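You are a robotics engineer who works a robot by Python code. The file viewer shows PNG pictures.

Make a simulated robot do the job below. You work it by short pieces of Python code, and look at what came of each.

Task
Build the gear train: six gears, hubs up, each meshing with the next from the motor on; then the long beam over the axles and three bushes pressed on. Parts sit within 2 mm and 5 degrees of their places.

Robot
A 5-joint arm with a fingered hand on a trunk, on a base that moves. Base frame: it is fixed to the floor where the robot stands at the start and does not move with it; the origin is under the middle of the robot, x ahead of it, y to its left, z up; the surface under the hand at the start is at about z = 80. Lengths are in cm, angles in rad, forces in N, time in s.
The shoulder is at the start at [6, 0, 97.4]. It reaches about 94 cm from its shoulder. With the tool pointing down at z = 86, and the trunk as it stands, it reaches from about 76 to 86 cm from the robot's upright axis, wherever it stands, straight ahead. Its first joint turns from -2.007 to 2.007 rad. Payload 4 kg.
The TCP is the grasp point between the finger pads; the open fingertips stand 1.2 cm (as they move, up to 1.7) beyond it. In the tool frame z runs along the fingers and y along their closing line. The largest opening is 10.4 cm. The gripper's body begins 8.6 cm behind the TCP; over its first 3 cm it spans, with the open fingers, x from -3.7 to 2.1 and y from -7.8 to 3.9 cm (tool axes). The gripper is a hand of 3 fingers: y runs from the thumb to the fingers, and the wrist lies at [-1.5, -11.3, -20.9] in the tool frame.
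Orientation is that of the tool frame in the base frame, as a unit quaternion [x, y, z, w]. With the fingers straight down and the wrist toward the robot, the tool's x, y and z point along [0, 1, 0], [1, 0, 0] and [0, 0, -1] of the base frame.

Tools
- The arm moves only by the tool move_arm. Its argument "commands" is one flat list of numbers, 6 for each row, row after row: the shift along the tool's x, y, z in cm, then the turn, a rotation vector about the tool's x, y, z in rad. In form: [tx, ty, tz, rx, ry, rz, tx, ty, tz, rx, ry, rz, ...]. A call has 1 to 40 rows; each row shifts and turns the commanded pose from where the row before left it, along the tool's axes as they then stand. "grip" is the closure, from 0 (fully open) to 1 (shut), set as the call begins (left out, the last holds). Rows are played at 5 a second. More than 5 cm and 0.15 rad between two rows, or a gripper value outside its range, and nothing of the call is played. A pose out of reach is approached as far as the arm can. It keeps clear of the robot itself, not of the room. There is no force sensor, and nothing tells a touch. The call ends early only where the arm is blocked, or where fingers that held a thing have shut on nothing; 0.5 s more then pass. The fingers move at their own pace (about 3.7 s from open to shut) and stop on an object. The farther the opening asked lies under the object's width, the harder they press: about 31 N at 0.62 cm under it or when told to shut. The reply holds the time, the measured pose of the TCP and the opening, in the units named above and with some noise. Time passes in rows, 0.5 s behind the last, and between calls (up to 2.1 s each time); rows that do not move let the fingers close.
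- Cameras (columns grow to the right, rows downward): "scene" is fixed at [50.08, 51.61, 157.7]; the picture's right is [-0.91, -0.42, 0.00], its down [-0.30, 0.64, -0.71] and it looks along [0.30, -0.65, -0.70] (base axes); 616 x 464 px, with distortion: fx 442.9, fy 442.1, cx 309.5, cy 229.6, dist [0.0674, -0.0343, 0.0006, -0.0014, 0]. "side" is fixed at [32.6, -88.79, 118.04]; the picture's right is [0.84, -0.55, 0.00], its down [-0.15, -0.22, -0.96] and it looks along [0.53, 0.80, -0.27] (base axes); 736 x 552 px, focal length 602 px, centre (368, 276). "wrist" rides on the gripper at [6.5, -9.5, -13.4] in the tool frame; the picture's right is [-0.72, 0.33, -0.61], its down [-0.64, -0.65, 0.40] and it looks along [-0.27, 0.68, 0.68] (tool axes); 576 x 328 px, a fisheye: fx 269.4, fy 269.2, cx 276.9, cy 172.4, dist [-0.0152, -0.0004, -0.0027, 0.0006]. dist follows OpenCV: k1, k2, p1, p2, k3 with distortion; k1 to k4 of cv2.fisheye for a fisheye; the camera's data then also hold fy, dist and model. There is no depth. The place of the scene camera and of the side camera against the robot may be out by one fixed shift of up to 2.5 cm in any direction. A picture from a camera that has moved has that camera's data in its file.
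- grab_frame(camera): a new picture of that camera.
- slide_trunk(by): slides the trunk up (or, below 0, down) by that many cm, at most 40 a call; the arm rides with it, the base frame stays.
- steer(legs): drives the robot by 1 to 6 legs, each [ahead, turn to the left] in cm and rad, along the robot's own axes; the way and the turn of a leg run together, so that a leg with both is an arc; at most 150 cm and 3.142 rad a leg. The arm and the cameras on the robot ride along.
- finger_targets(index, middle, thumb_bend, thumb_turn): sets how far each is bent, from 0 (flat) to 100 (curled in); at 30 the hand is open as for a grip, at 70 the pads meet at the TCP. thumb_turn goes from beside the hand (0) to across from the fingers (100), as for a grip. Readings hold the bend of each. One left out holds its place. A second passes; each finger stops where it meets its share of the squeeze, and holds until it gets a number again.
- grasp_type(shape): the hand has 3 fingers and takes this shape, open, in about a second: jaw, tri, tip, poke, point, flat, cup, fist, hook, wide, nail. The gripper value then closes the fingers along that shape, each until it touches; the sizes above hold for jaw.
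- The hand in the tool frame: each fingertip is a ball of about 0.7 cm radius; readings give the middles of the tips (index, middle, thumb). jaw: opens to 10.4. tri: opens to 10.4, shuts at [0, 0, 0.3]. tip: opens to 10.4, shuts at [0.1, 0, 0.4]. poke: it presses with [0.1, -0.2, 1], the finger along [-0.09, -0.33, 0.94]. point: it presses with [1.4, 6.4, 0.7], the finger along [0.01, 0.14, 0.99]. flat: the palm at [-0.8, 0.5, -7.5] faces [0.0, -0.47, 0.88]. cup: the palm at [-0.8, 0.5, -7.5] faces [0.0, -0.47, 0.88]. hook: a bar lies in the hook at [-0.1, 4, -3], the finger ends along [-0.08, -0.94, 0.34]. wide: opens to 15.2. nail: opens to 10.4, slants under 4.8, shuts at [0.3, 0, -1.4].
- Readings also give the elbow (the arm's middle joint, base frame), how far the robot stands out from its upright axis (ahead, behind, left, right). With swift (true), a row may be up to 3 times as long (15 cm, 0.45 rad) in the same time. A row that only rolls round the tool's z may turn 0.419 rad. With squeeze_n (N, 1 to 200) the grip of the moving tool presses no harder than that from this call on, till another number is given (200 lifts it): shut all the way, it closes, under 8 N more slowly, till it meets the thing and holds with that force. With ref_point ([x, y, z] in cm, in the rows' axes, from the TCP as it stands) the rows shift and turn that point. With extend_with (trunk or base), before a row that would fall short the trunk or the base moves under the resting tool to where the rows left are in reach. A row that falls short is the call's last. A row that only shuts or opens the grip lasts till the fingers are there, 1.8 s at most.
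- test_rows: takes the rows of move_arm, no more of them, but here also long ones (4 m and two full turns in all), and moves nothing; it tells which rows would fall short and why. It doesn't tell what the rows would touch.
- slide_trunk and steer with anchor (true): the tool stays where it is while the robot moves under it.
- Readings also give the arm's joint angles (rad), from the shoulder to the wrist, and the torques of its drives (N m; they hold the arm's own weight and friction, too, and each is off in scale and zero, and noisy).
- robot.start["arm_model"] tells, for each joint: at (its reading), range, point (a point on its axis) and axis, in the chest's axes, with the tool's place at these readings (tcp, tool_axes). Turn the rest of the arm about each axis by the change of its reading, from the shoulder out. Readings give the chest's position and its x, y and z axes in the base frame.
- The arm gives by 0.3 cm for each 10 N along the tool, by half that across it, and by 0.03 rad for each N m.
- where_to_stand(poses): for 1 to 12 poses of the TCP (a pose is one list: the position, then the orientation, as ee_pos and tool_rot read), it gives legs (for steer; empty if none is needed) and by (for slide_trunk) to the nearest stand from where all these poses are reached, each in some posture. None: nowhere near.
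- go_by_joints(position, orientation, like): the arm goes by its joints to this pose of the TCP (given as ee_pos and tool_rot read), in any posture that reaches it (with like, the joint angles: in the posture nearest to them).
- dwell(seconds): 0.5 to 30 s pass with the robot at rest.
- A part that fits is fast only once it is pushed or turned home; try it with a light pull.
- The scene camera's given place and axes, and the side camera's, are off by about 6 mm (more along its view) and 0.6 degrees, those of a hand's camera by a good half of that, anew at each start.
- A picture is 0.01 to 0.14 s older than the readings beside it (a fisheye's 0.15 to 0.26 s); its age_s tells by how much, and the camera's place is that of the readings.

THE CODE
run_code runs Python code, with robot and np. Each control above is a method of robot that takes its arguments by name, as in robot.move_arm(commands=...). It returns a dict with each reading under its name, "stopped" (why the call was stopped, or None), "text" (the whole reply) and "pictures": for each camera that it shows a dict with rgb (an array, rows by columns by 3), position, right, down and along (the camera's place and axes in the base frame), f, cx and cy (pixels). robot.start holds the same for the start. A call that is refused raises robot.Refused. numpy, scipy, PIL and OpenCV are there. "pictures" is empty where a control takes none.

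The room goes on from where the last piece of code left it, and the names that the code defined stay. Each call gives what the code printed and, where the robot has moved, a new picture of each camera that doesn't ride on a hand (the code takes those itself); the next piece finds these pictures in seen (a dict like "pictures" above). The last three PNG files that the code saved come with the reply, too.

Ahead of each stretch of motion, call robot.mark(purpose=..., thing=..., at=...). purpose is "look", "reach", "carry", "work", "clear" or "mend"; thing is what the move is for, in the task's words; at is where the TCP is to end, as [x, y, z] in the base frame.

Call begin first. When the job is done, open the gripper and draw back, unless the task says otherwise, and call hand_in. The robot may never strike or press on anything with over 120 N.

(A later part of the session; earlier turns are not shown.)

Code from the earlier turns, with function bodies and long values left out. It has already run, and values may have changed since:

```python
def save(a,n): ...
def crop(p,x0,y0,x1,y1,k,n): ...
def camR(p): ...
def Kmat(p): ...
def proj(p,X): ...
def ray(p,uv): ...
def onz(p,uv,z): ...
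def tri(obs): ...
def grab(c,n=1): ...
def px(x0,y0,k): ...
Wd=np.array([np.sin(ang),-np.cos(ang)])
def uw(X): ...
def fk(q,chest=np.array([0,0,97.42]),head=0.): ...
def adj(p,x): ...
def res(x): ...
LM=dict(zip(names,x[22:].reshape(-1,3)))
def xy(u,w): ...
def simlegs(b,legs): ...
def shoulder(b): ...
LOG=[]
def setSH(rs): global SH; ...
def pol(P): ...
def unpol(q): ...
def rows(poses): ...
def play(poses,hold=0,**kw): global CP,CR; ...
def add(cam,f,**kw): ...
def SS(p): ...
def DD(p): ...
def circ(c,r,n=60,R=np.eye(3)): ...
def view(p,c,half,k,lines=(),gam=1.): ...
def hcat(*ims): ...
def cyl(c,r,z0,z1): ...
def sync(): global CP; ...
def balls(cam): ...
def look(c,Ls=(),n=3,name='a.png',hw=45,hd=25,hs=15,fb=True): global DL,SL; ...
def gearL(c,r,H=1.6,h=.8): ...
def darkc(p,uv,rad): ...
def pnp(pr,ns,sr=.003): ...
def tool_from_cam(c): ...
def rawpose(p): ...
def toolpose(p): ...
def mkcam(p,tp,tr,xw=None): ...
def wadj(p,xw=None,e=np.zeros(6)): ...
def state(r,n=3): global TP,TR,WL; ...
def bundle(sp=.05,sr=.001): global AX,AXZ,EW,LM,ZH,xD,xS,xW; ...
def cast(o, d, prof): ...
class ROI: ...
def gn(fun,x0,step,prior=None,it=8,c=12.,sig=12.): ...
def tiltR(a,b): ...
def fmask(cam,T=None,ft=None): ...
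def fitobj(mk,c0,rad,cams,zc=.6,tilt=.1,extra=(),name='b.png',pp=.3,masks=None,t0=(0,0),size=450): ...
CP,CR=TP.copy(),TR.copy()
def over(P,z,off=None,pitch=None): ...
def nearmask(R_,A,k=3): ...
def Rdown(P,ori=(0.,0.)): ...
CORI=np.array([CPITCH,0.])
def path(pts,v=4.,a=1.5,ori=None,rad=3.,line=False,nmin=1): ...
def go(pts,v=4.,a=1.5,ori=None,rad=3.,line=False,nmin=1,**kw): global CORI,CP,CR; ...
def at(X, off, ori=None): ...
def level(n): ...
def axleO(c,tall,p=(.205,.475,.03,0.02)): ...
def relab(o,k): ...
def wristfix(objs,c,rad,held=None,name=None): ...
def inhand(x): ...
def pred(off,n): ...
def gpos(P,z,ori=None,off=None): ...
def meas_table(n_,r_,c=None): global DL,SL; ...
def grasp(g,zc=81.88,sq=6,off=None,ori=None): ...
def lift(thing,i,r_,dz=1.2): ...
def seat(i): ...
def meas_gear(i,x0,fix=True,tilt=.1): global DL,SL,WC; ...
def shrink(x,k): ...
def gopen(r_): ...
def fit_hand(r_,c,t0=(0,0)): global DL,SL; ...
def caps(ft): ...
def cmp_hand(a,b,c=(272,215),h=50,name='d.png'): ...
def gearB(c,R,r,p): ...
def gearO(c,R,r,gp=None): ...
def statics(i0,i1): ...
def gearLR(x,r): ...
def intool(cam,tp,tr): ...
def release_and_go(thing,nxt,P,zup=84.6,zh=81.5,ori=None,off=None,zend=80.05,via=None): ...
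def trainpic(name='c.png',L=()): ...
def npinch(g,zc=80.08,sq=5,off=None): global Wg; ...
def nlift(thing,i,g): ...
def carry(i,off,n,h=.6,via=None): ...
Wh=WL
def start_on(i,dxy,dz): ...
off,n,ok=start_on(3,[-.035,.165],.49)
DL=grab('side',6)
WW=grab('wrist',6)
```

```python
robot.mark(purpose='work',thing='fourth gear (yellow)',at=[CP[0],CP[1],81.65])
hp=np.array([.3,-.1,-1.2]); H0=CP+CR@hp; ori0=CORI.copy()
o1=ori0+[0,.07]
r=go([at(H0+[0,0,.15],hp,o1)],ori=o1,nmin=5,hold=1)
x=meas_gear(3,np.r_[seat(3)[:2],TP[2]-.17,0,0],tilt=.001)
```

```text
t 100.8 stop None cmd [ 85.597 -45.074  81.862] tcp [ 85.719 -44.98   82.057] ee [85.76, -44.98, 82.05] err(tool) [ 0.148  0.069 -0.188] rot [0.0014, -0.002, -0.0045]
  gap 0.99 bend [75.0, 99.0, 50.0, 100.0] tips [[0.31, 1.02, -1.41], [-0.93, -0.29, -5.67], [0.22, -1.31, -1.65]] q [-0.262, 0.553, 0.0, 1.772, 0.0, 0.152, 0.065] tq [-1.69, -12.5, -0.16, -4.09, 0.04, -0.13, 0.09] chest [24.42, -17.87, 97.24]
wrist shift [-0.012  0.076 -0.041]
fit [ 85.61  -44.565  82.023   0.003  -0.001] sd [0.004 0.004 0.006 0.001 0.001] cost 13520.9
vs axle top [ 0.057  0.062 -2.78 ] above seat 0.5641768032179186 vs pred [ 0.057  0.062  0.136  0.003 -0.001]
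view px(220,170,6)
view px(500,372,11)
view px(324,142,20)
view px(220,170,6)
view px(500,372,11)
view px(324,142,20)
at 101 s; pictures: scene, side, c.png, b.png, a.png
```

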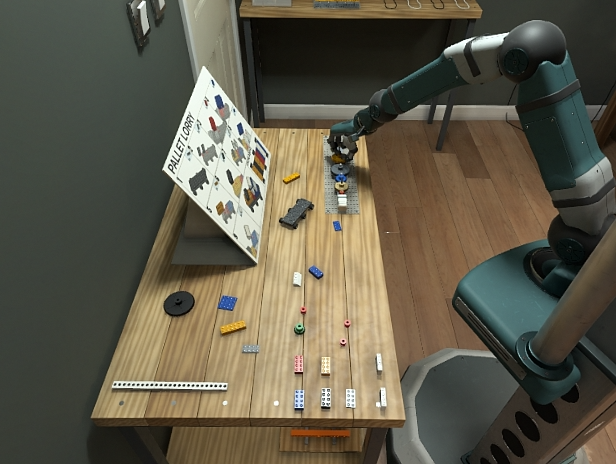

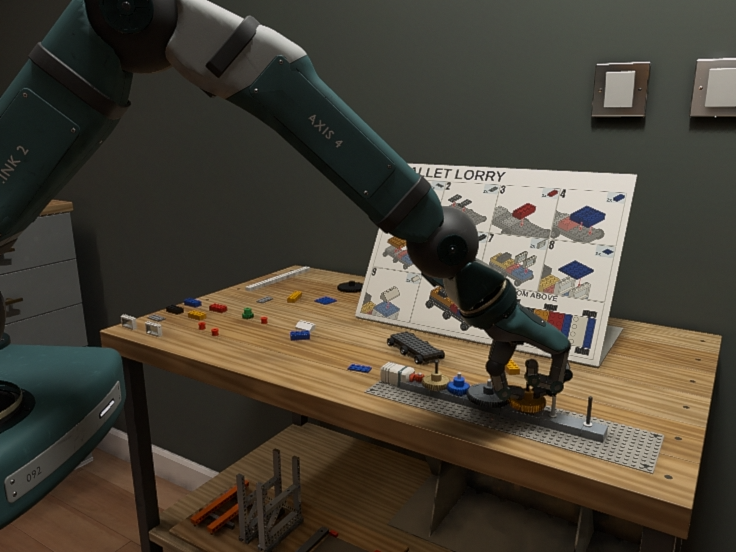

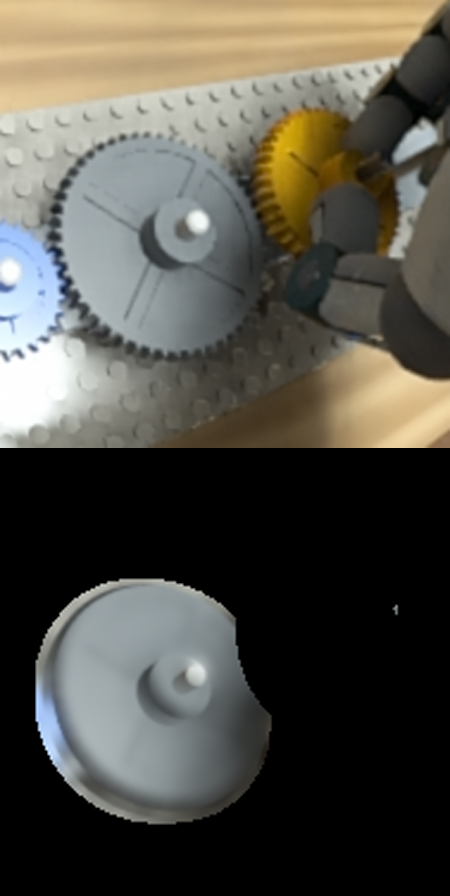

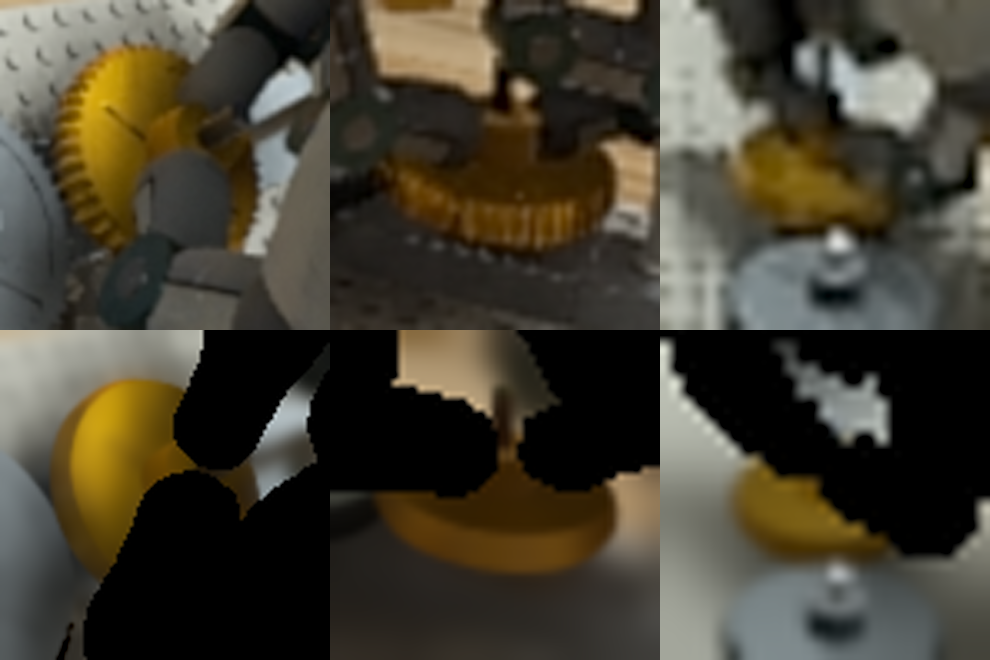

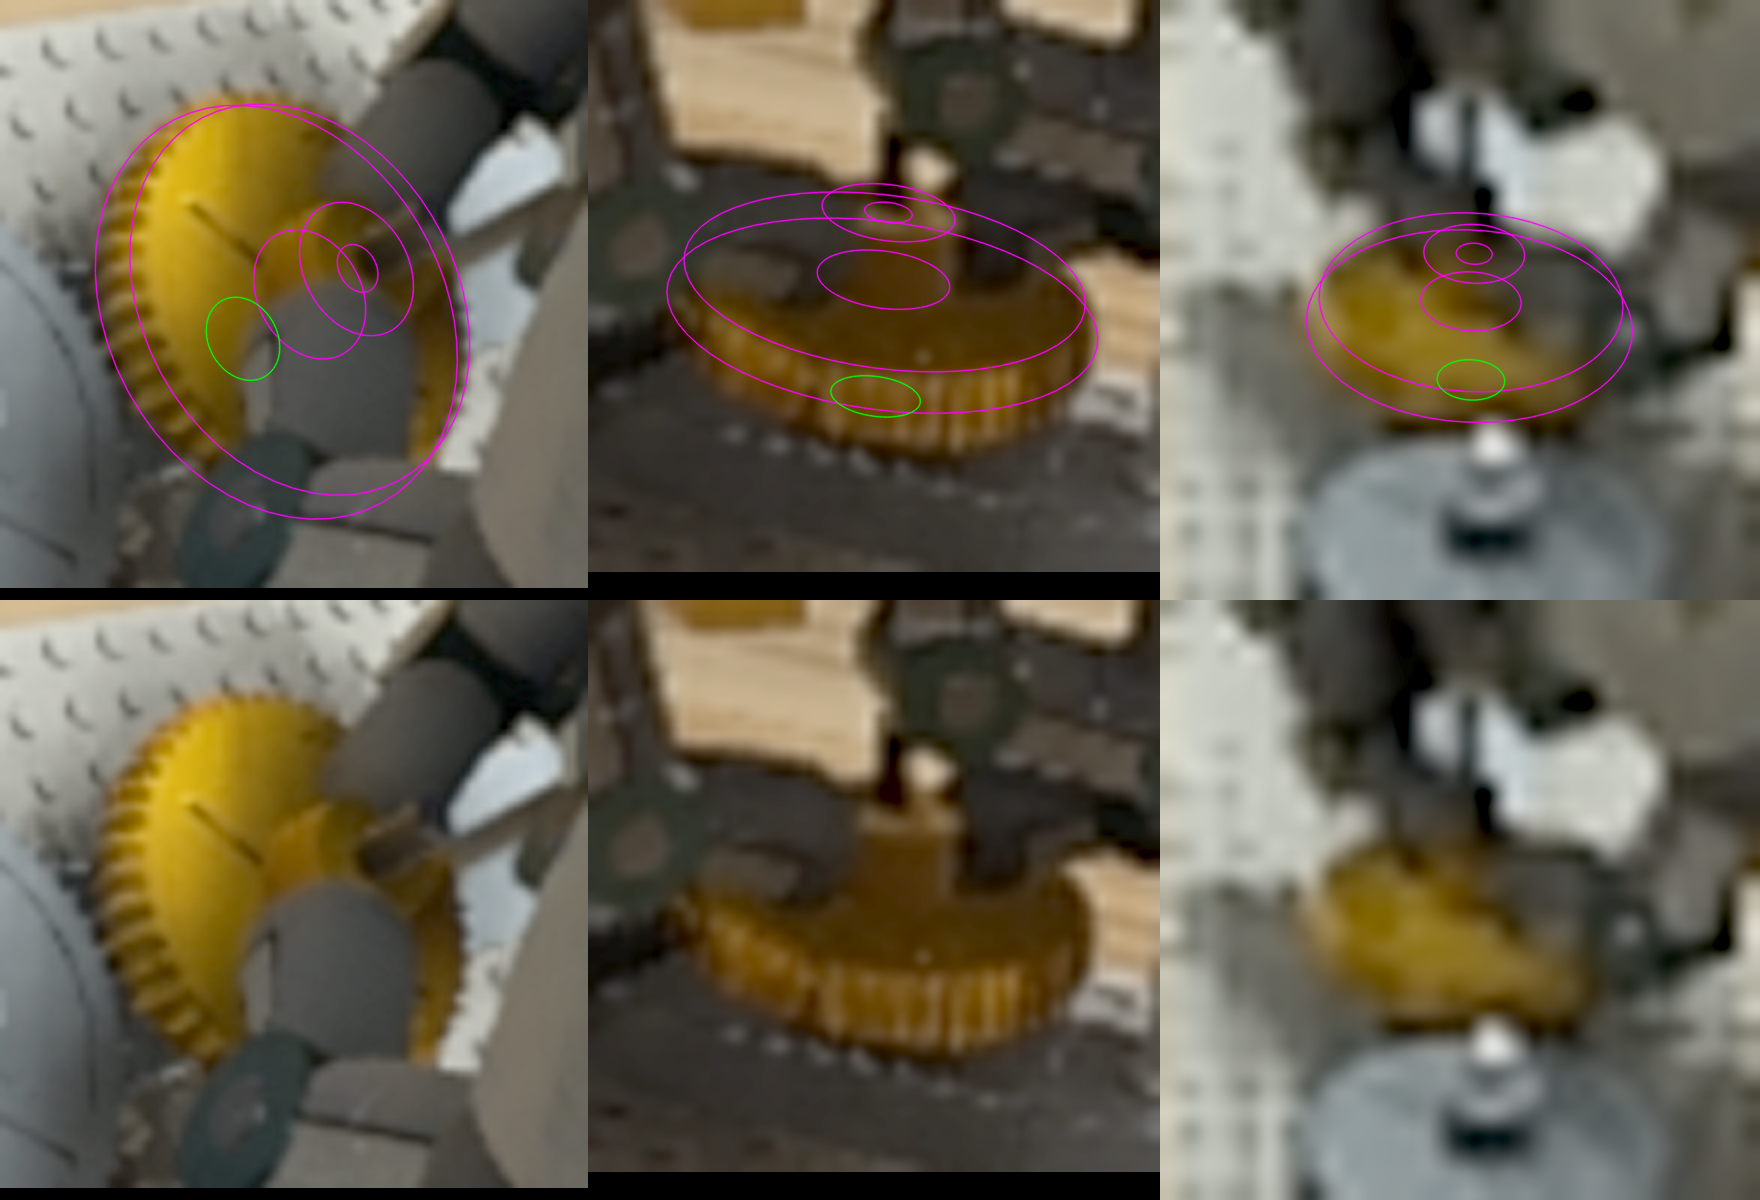

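```python
o2=ori0+[0,-.06]; H1=H0+np.r_[Wd*.08,0]
r=go([at(H1+[0,0,.65],hp,o2)],ori=o2,nmin=4,v=.2,a=.2)
r=go([at(H1+[0,0,.15],hp,o2)],nmin=3,v=.2,a=.2,hold=1)
x=meas_gear(3,np.r_[seat(3)[:2],TP[2]-.17,0,0],tilt=.003)
```

```text
t 101.9 stop None cmd [ 85.626 -45.236  82.386] tcp [ 85.672 -45.143  82.268] ee [85.66, -45.11, 82.29] err(tool) [0.108 0.008 0.113] rot [-0.003, 0.0009, -0.0004]
  gap 0.87 bend [75.0, 99.0, 50.0, 100.0] tips [[0.31, 1.02, -1.41], [-0.93, -0.29, -5.67], [0.28, -1.4, -1.52]] q [-0.265, 0.552, 0.0, 1.766, 0.0, 0.155, -0.061] tq [1.1, -17.19, -0.17, -7.02, 0.02, -1.09, 0.03] chest [24.48, -17.86, 97.23]
t 102.9 stop None cmd [ 85.626 -45.236  81.886] tcp [ 85.616 -45.153  81.736] ee [85.61, -45.17, 81.72] err(tool) [ 0.08  -0.041  0.145] rot [-0.0023, 0.0002, -0.0008]
  gap 0.87 bend [75.0, 99.0, 50.0, 100.0] tips [[0.31, 1.02, -1.41], [-0.93, -0.29, -5.67], [0.28, -1.4, -1.52]] q [-0.267, 0.559, 0.0, 1.77, 0.0, 0.145, -0.061] tq [0.59, -17.02, -0.21, -6.59, 0.03, -0.73, -0.04] chest [24.49, -17.87, 97.24]
wrist shift [-0.038  0.066 -0.051]
fit [ 85.547 -44.576  81.678   0.015   0.002] sd [0.005 0.004 0.005 0.002 0.002] cost 12948.2
vs axle top [-0.006  0.051 -3.125] above seat 0.21909228637559863 vs pred [-0.006  0.051  0.111  0.015  0.002]
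view px(219,168,6)
view px(500,375,11)
view px(324,143,20)
view px(219,168,6)
view px(500,375,11)
view px(324,143,20)
at 103 s; pictures: scene, side, c.png, b.png, a.png
```

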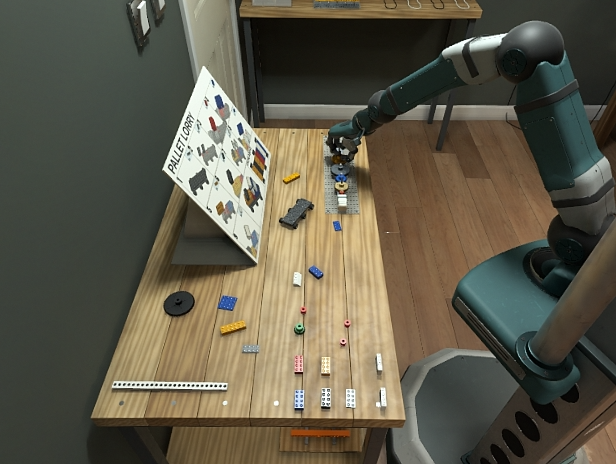

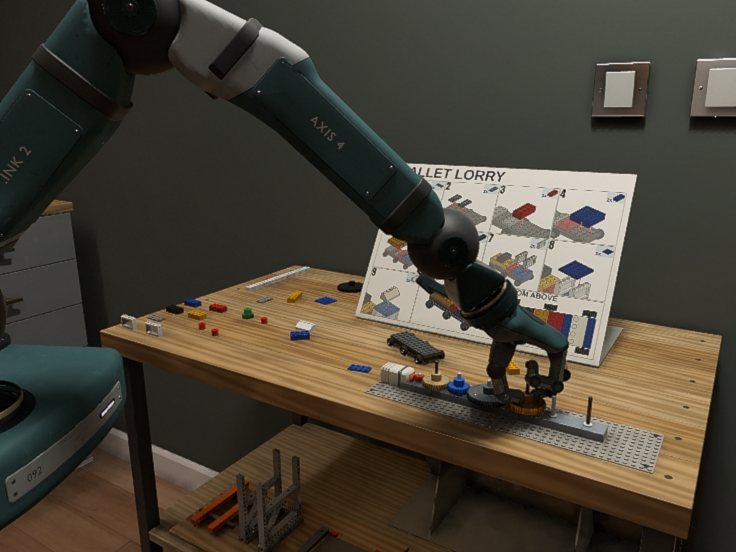

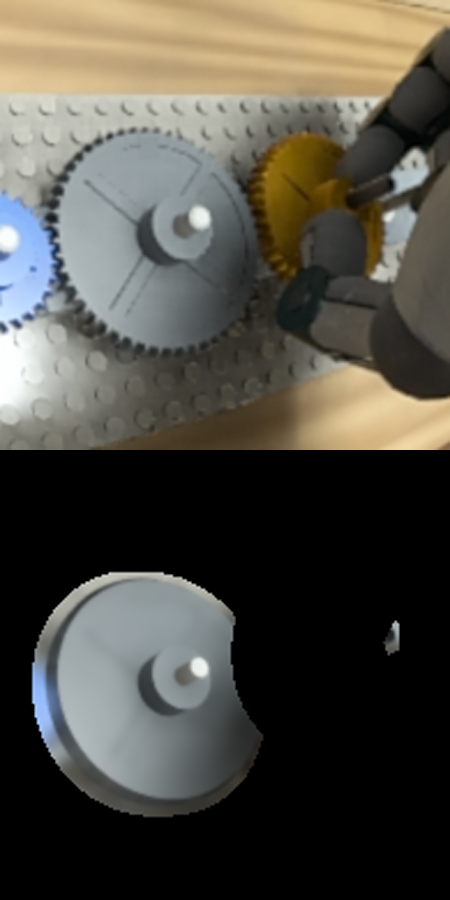

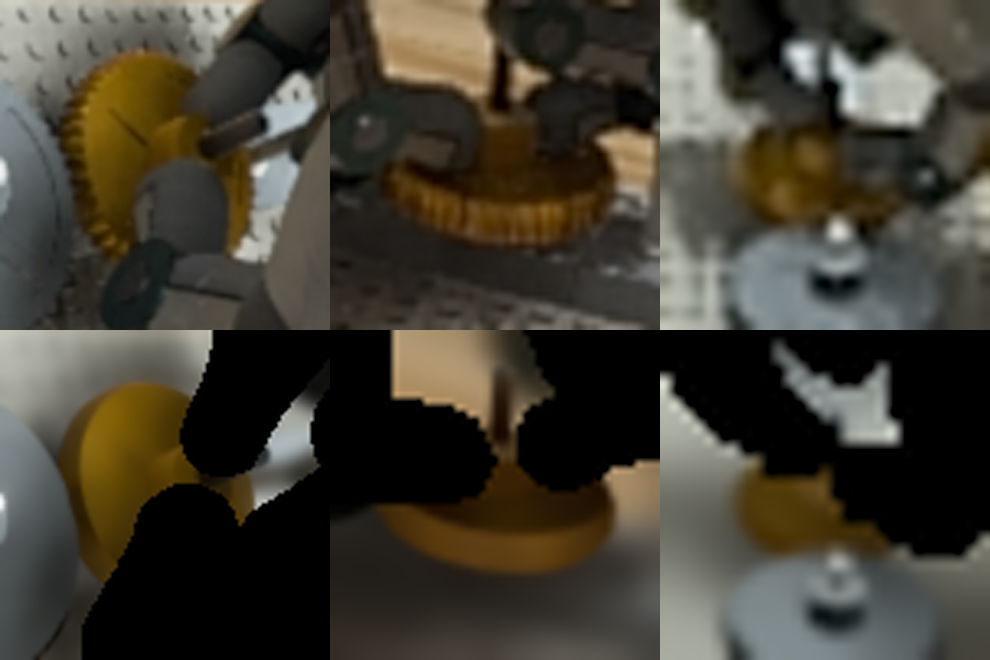

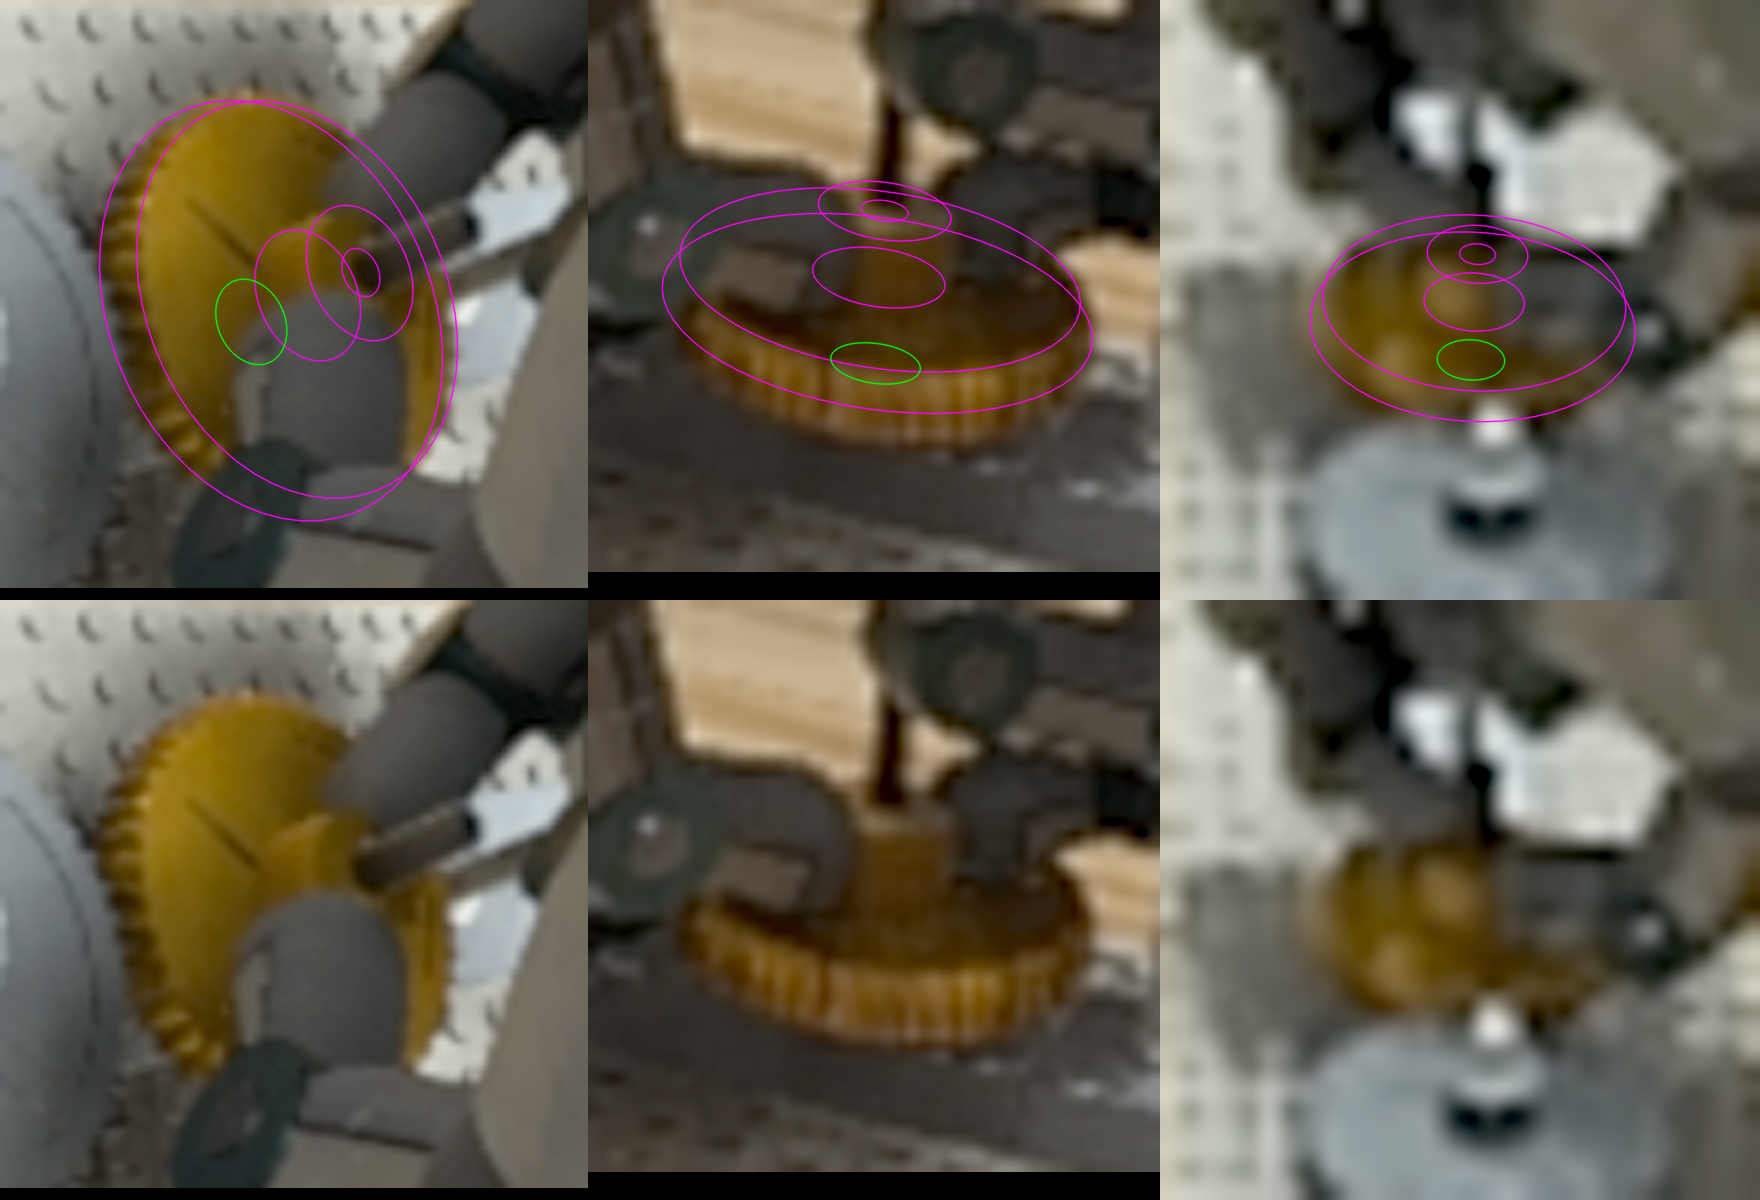

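```python
import inspect
tq0=np.array(LOG[-1]['joint torques'])
r=go([CP+[0,0,-.18]],v=.2,a=.2,hold=1)
print(np.array(r['joint torques'])-tq0)
x=meas_gear(3,np.r_[seat(3)[:2],TP[2]-.15,0,0],tilt=.001)
```

```text
t 103.6 stop None cmd [ 85.626 -45.236  81.706] tcp [ 85.675 -45.176  81.593] ee [85.69, -45.17, 81.62] err(tool) [0.078 0.023 0.11 ] rot [-0.0012, -0.0015, -0.0011]
  gap 0.87 bend [75.0, 99.0, 50.0, 100.0] tips [[0.31, 1.02, -1.41], [-0.93, -0.29, -5.67], [0.28, -1.4, -1.52]] q [-0.265, 0.564, 0.0, 1.768, 0.0, 0.141, -0.063] tq [1.54, -16.85, -0.12, -6.79, 0.07, -1.12, -0.05] chest [24.47, -17.85, 97.24]
[ 0.95  0.17  0.09 -0.2   0.04 -0.39 -0.01]
wrist shift [-0.076  0.036 -0.051]
fit [ 85.557 -44.63   81.489   0.002   0.   ] sd [0.006 0.005 0.007 0.001 0.001] cost 14202.1
vs axle top [ 0.004 -0.003 -3.314] above seat 0.030155243223319417 vs pred [ 0.004 -0.003  0.046  0.002  0.   ]
view px(218,169,6)
view px(500,377,11)
view px(324,144,20)
view px(218,169,6)
view px(500,377,11)
view px(324,144,20)
at 104 s; pictures: scene, side, c.png, b.png, a.png
```

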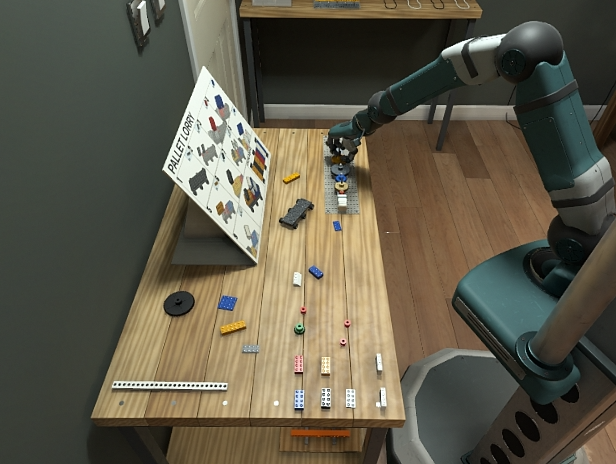

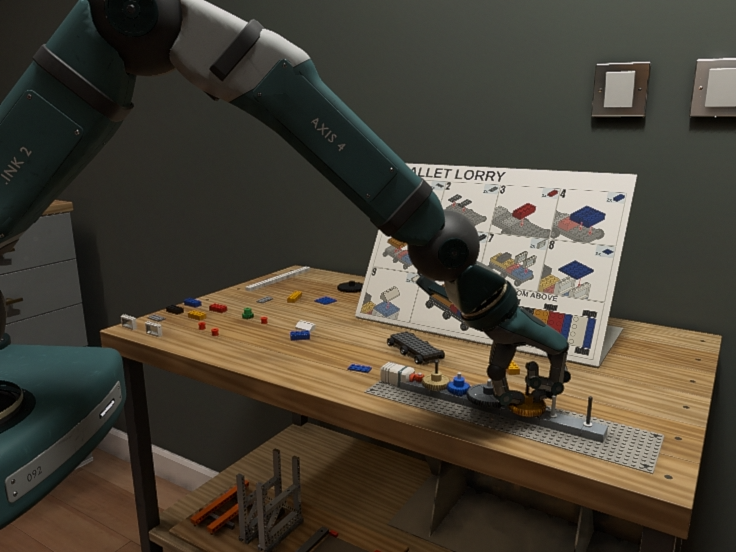

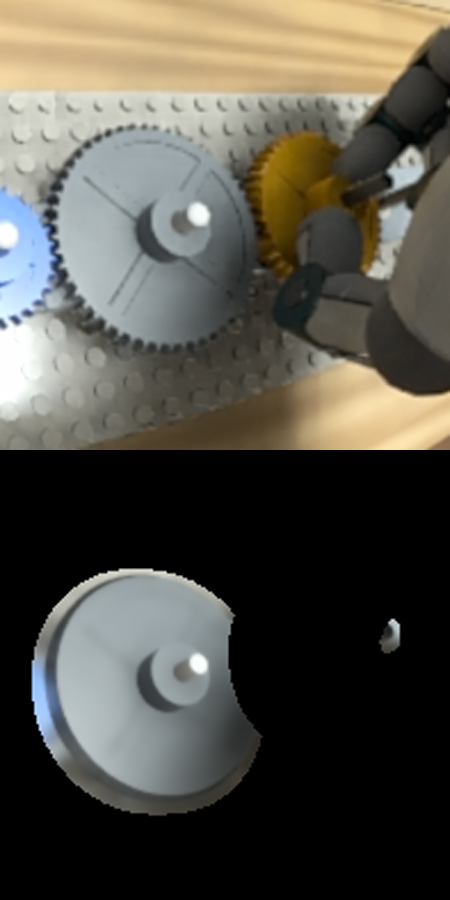

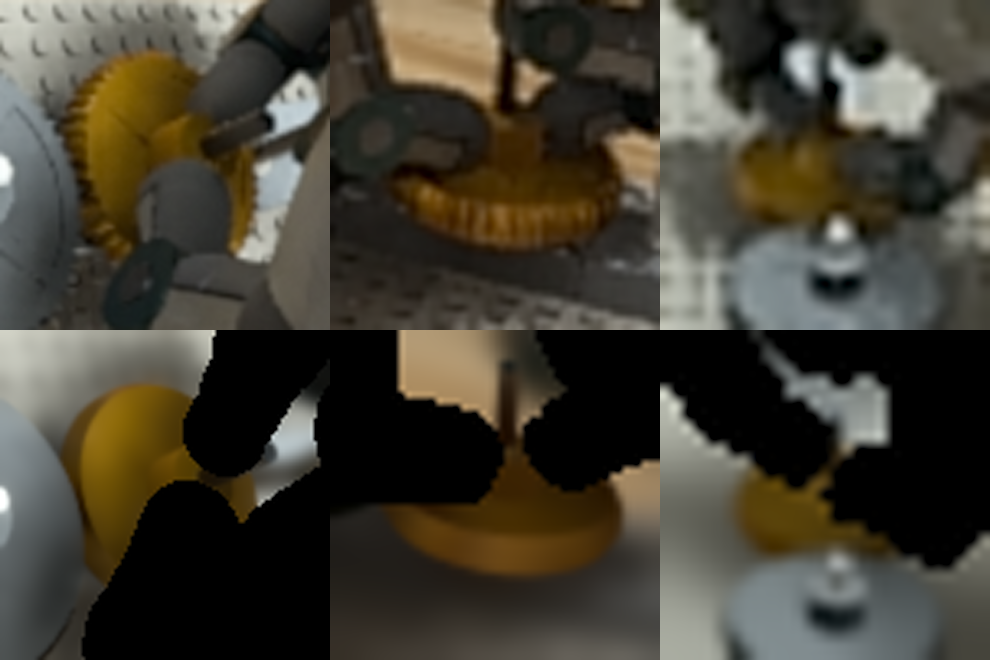

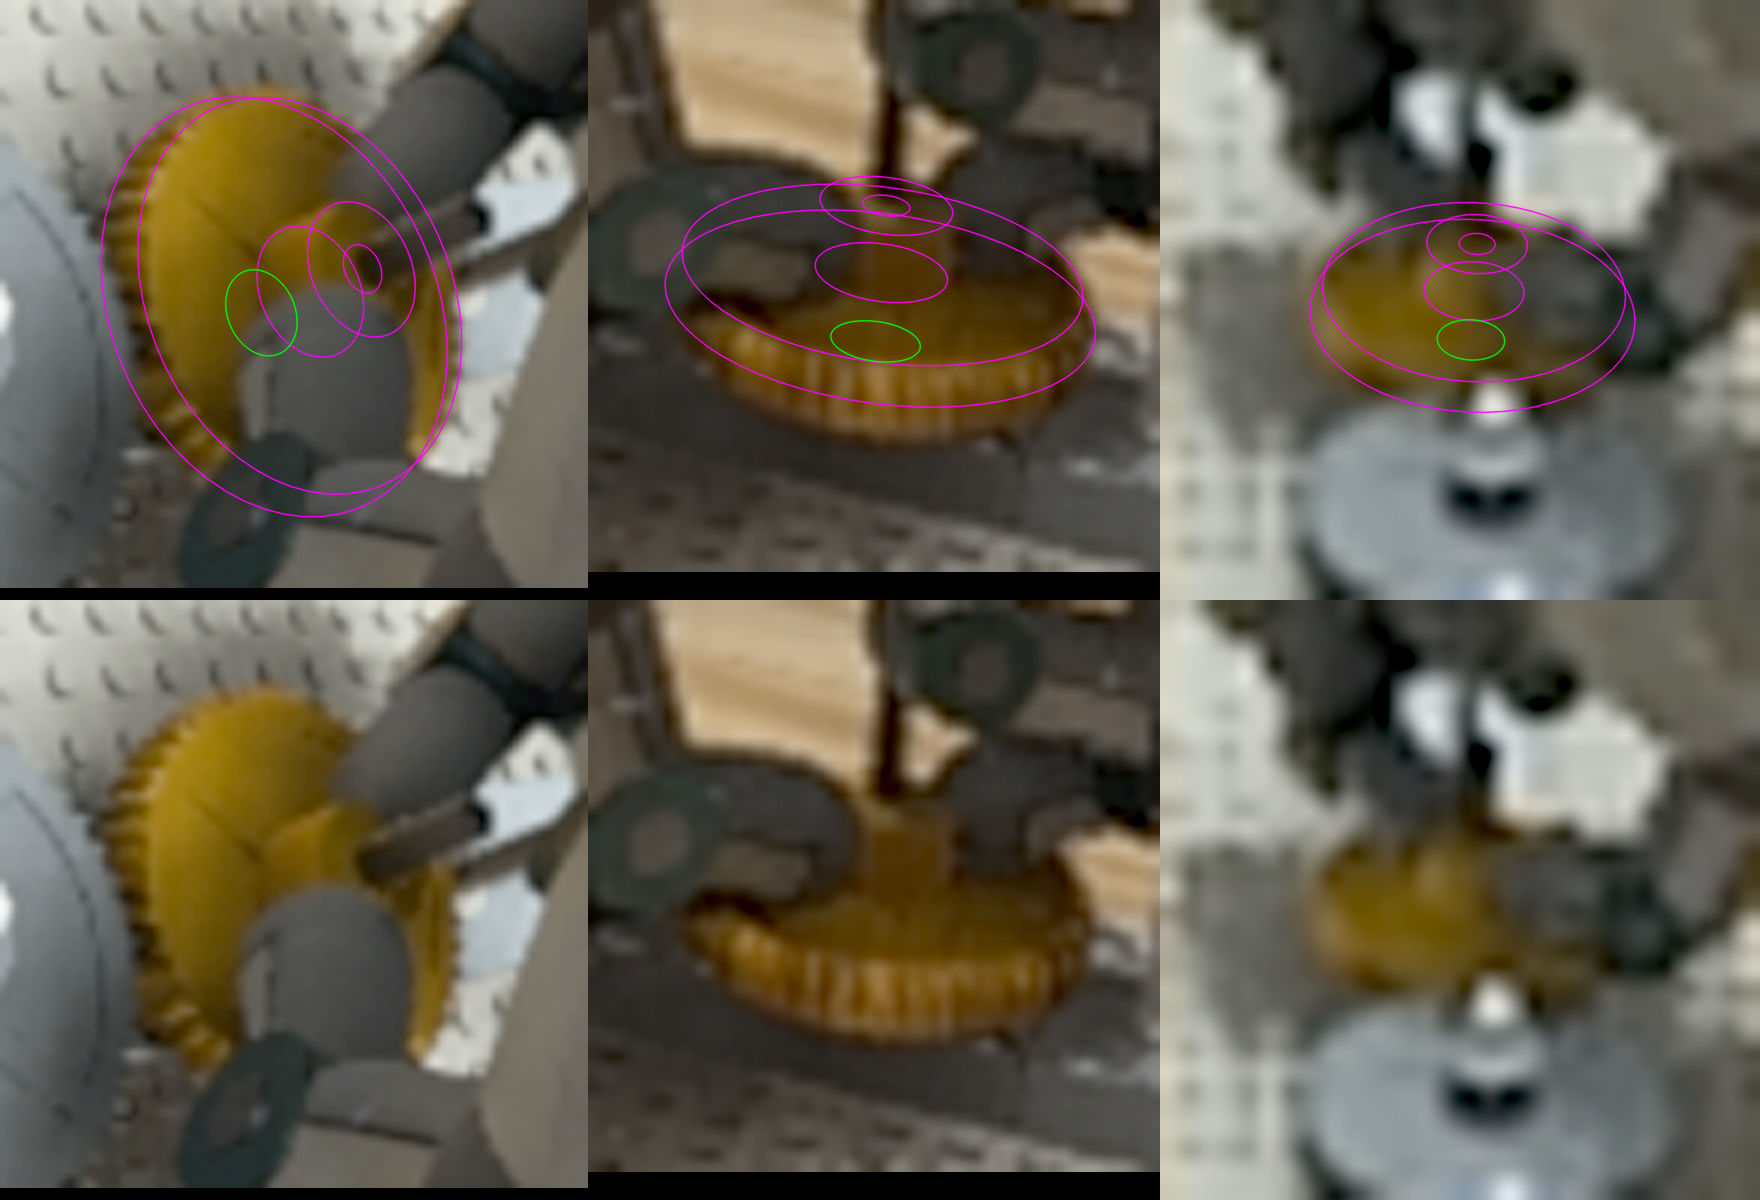

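```python
NPL=4
release_and_go('fourth gear (yellow)','fifth gear (green)',LM['green'],zup=85.0,zend=80.15)
g=meas_table('green',1.0); trainpic()
```

```text
t 105.8 stop None cmd [ 85.626 -45.236  85.   ] tcp [ 85.699 -45.288  84.843] ee [85.7, -45.32, 84.87] err(tool) [-0.016  0.084  0.159] rot [-0.0028, -0.0004, 0.0001]
  gap 2.17 bend [72.0, 93.0, 50.0, 100.0] tips [[0.25, 1.78, -1.4], [-0.86, -0.45, -4.6], [0.3, -1.87, -1.44]] q [-0.265, 0.51, 0.0, 1.749, 0.0, 0.215, -0.061] tq [-0.29, -16.88, -0.16, -6.95, 0.09, -0.62, 0.03] chest [24.48, -17.88, 97.24]
t 110.2 stop None cmd [72.576  8.881 81.5  ] tcp [72.436  8.757 81.312] ee [72.43, 8.75, 81.3] err(tool) [-0.026 -0.189  0.185] rot [0.003, -0.0011, -0.001]
  gap 2.17 bend [72.0, 93.0, 50.0, 100.0] tips [[0.25, 1.78, -1.4], [-0.86, -0.45, -4.6], [0.3, -1.87, -1.44]] q [-1.265, 0.382, 0.0, 2.084, 0.0, 0.012, -0.002] tq [-0.42, -14.36, -0.14, -5.53, 0.04, -0.79, 0.07] chest [24.48, -17.87, 97.24]
fit [72.238  9.061 80.021  0.     0.   ] sd [0.003 0.004 0.002 0.001 0.001] cost 1124.4
moved by [-0.071  0.044  0.001] hub in tool [ 0.363 -0.004  0.4  ]
view px(217,175,6)
view px(222,287,12)
view px(284,313,20)
view px(392,352,8)
view px(392,352,8)
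at 110 s; pictures: scene, side, b.png, a.png, c.png
```

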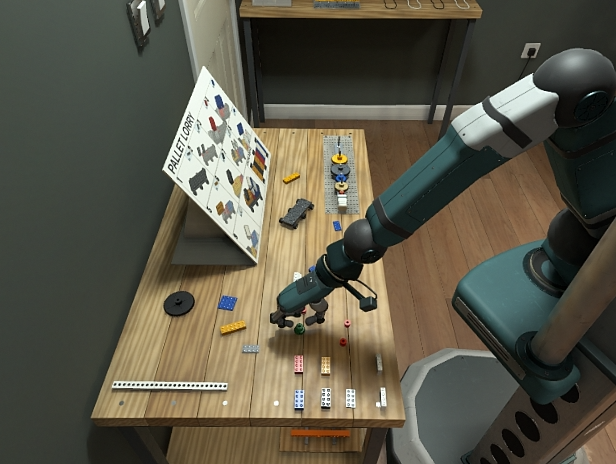

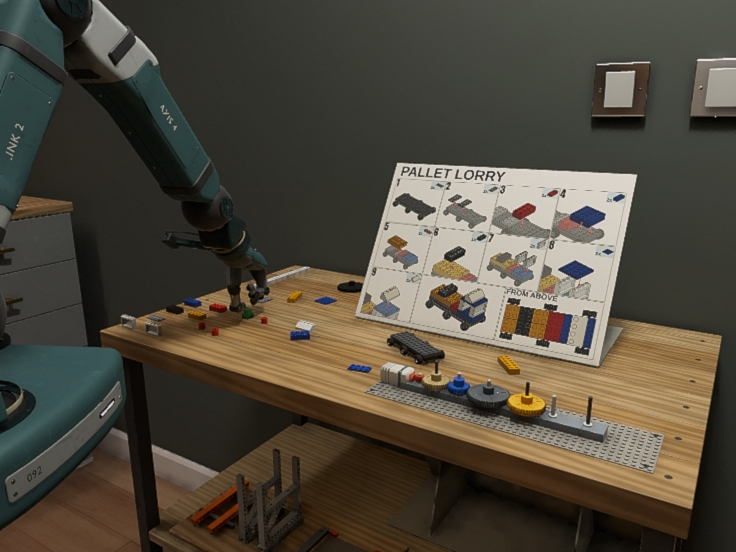

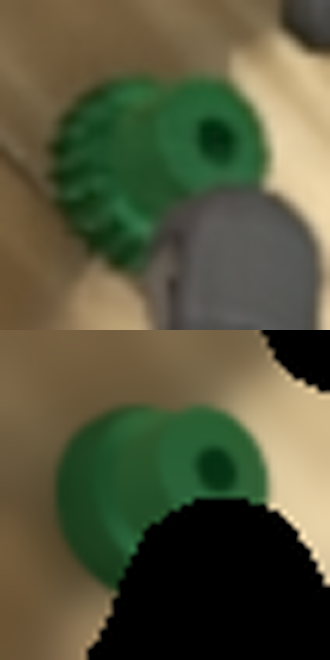

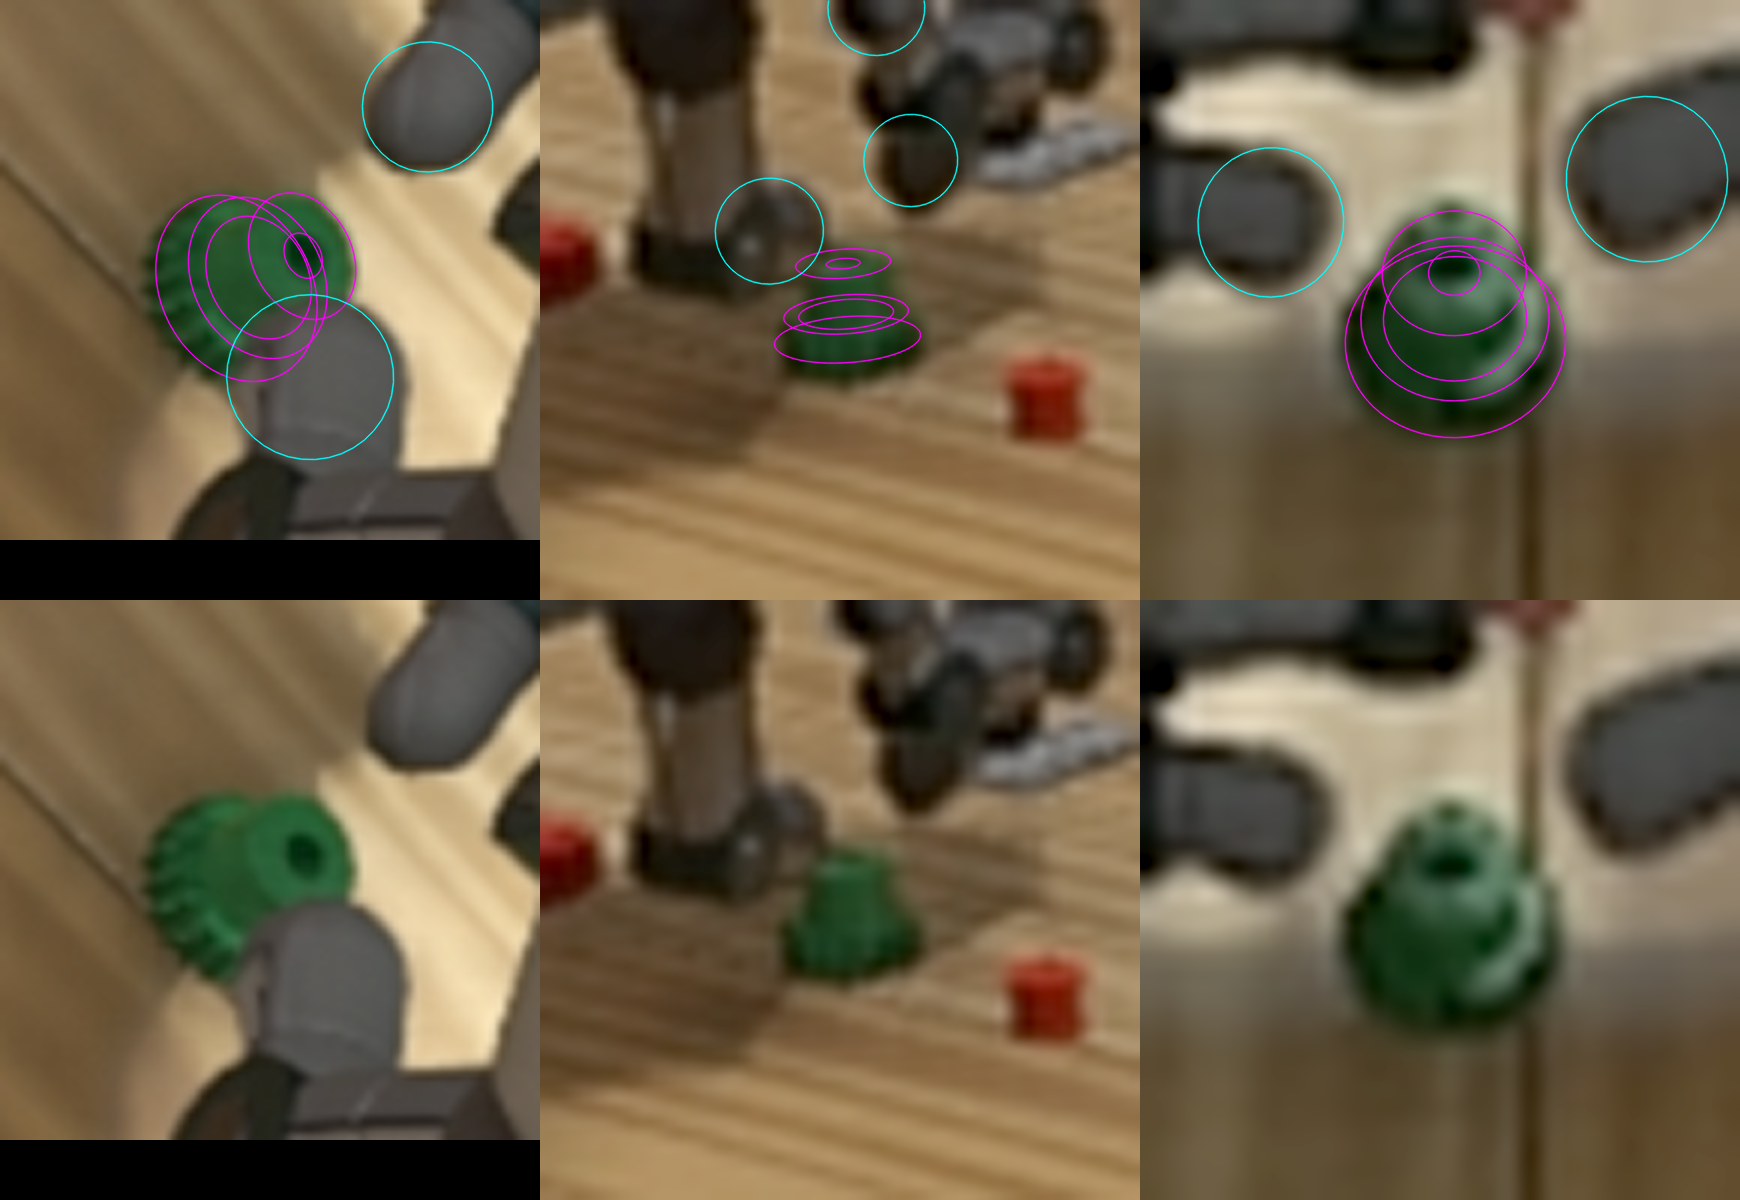

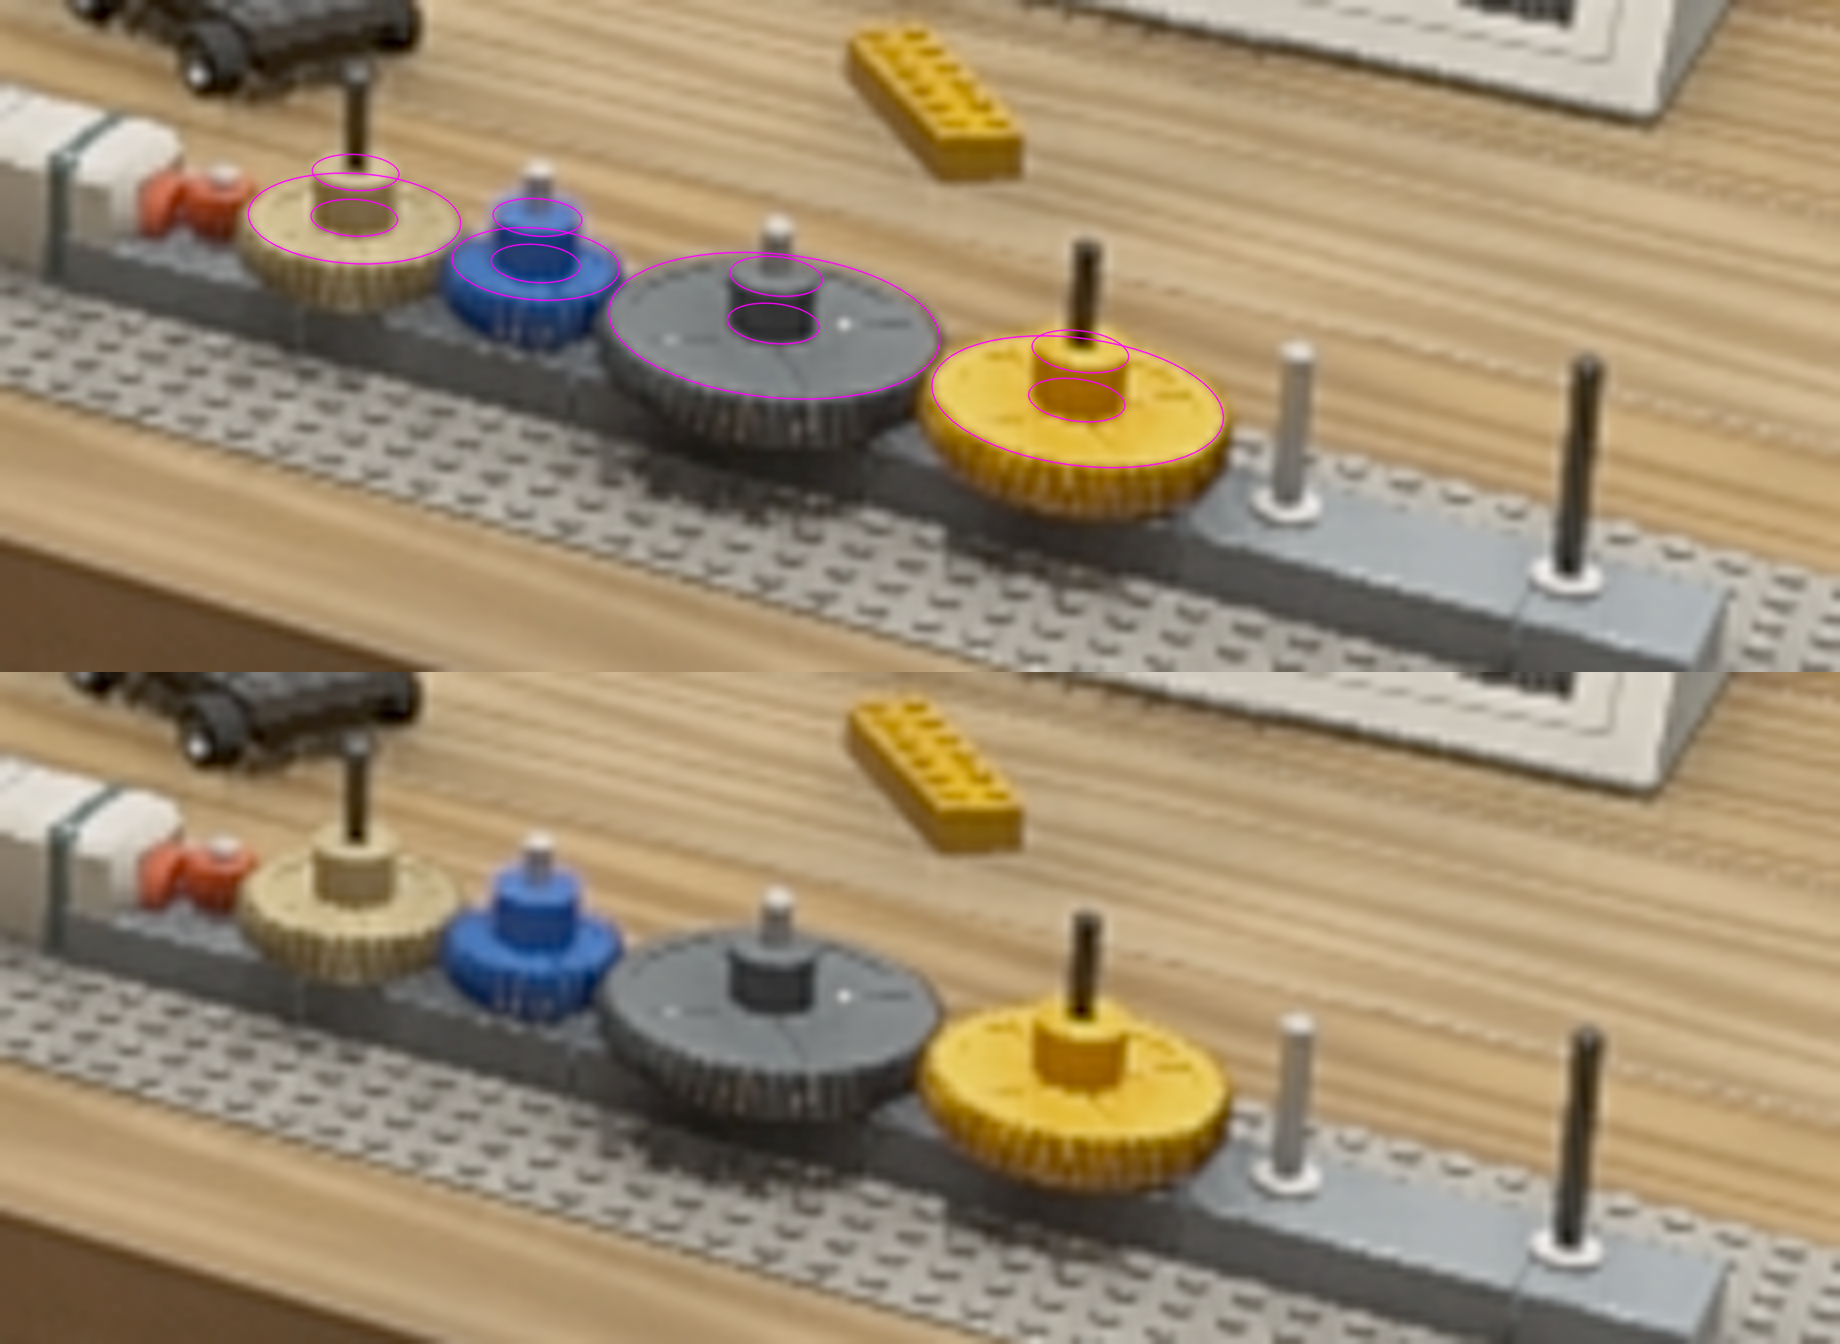

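```python
npinch(g,80.2)
DL=grab('side',2);SL=grab('scene',2)
look(g+[0,0,1.],gearLR(np.r_[g,0,0],1.0),n=1,hw=45)
```

```text
t 111.3 stop None cmd [72.645  9.049 80.2  ] tcp [72.682  9.095 80.049] ee [72.66, 9.11, 80.04] err(tool) [0.017 0.053 0.152] rot [0.0029, 0.0001, 0.0015]
  gap 2.17 bend [72.0, 93.0, 50.0, 100.0] tips [[0.25, 1.78, -1.4], [-0.86, -0.45, -4.6], [0.3, -1.87, -1.44]] q [-1.267, 0.417, 0.0, 2.077, 0.0, -0.016, 0.0] tq [-0.25, -14.35, -0.22, -5.58, 0.05, -0.62, 0.01] chest [24.49, -17.87, 97.24]
t 113.0 stop None cmd [72.645  9.049 80.2  ] tcp [72.671  9.087 80.046] ee [72.66, 9.11, 80.05] err(tool) [0.017 0.039 0.155] rot [0.0028, -0.0002, 0.0015]
  gap 0.91 bend [74.0, 98.0, 50.0, 100.0] tips [[0.36, 1.15, -1.47], [-0.9, -0.46, -5.49], [0.37, -1.43, -1.53]] q [-1.267, 0.417, 0.0, 2.079, 0.0, -0.016, 0.0] tq [-0.32, -14.07, -0.12, -5.18, 0.04, -0.6, -0.01] chest [24.49, -17.87, 97.24]
view px(228,175,6)
view px(222,287,12)
view px(284,313,20)
at 113 s; pictures: scene, side, a.png
```

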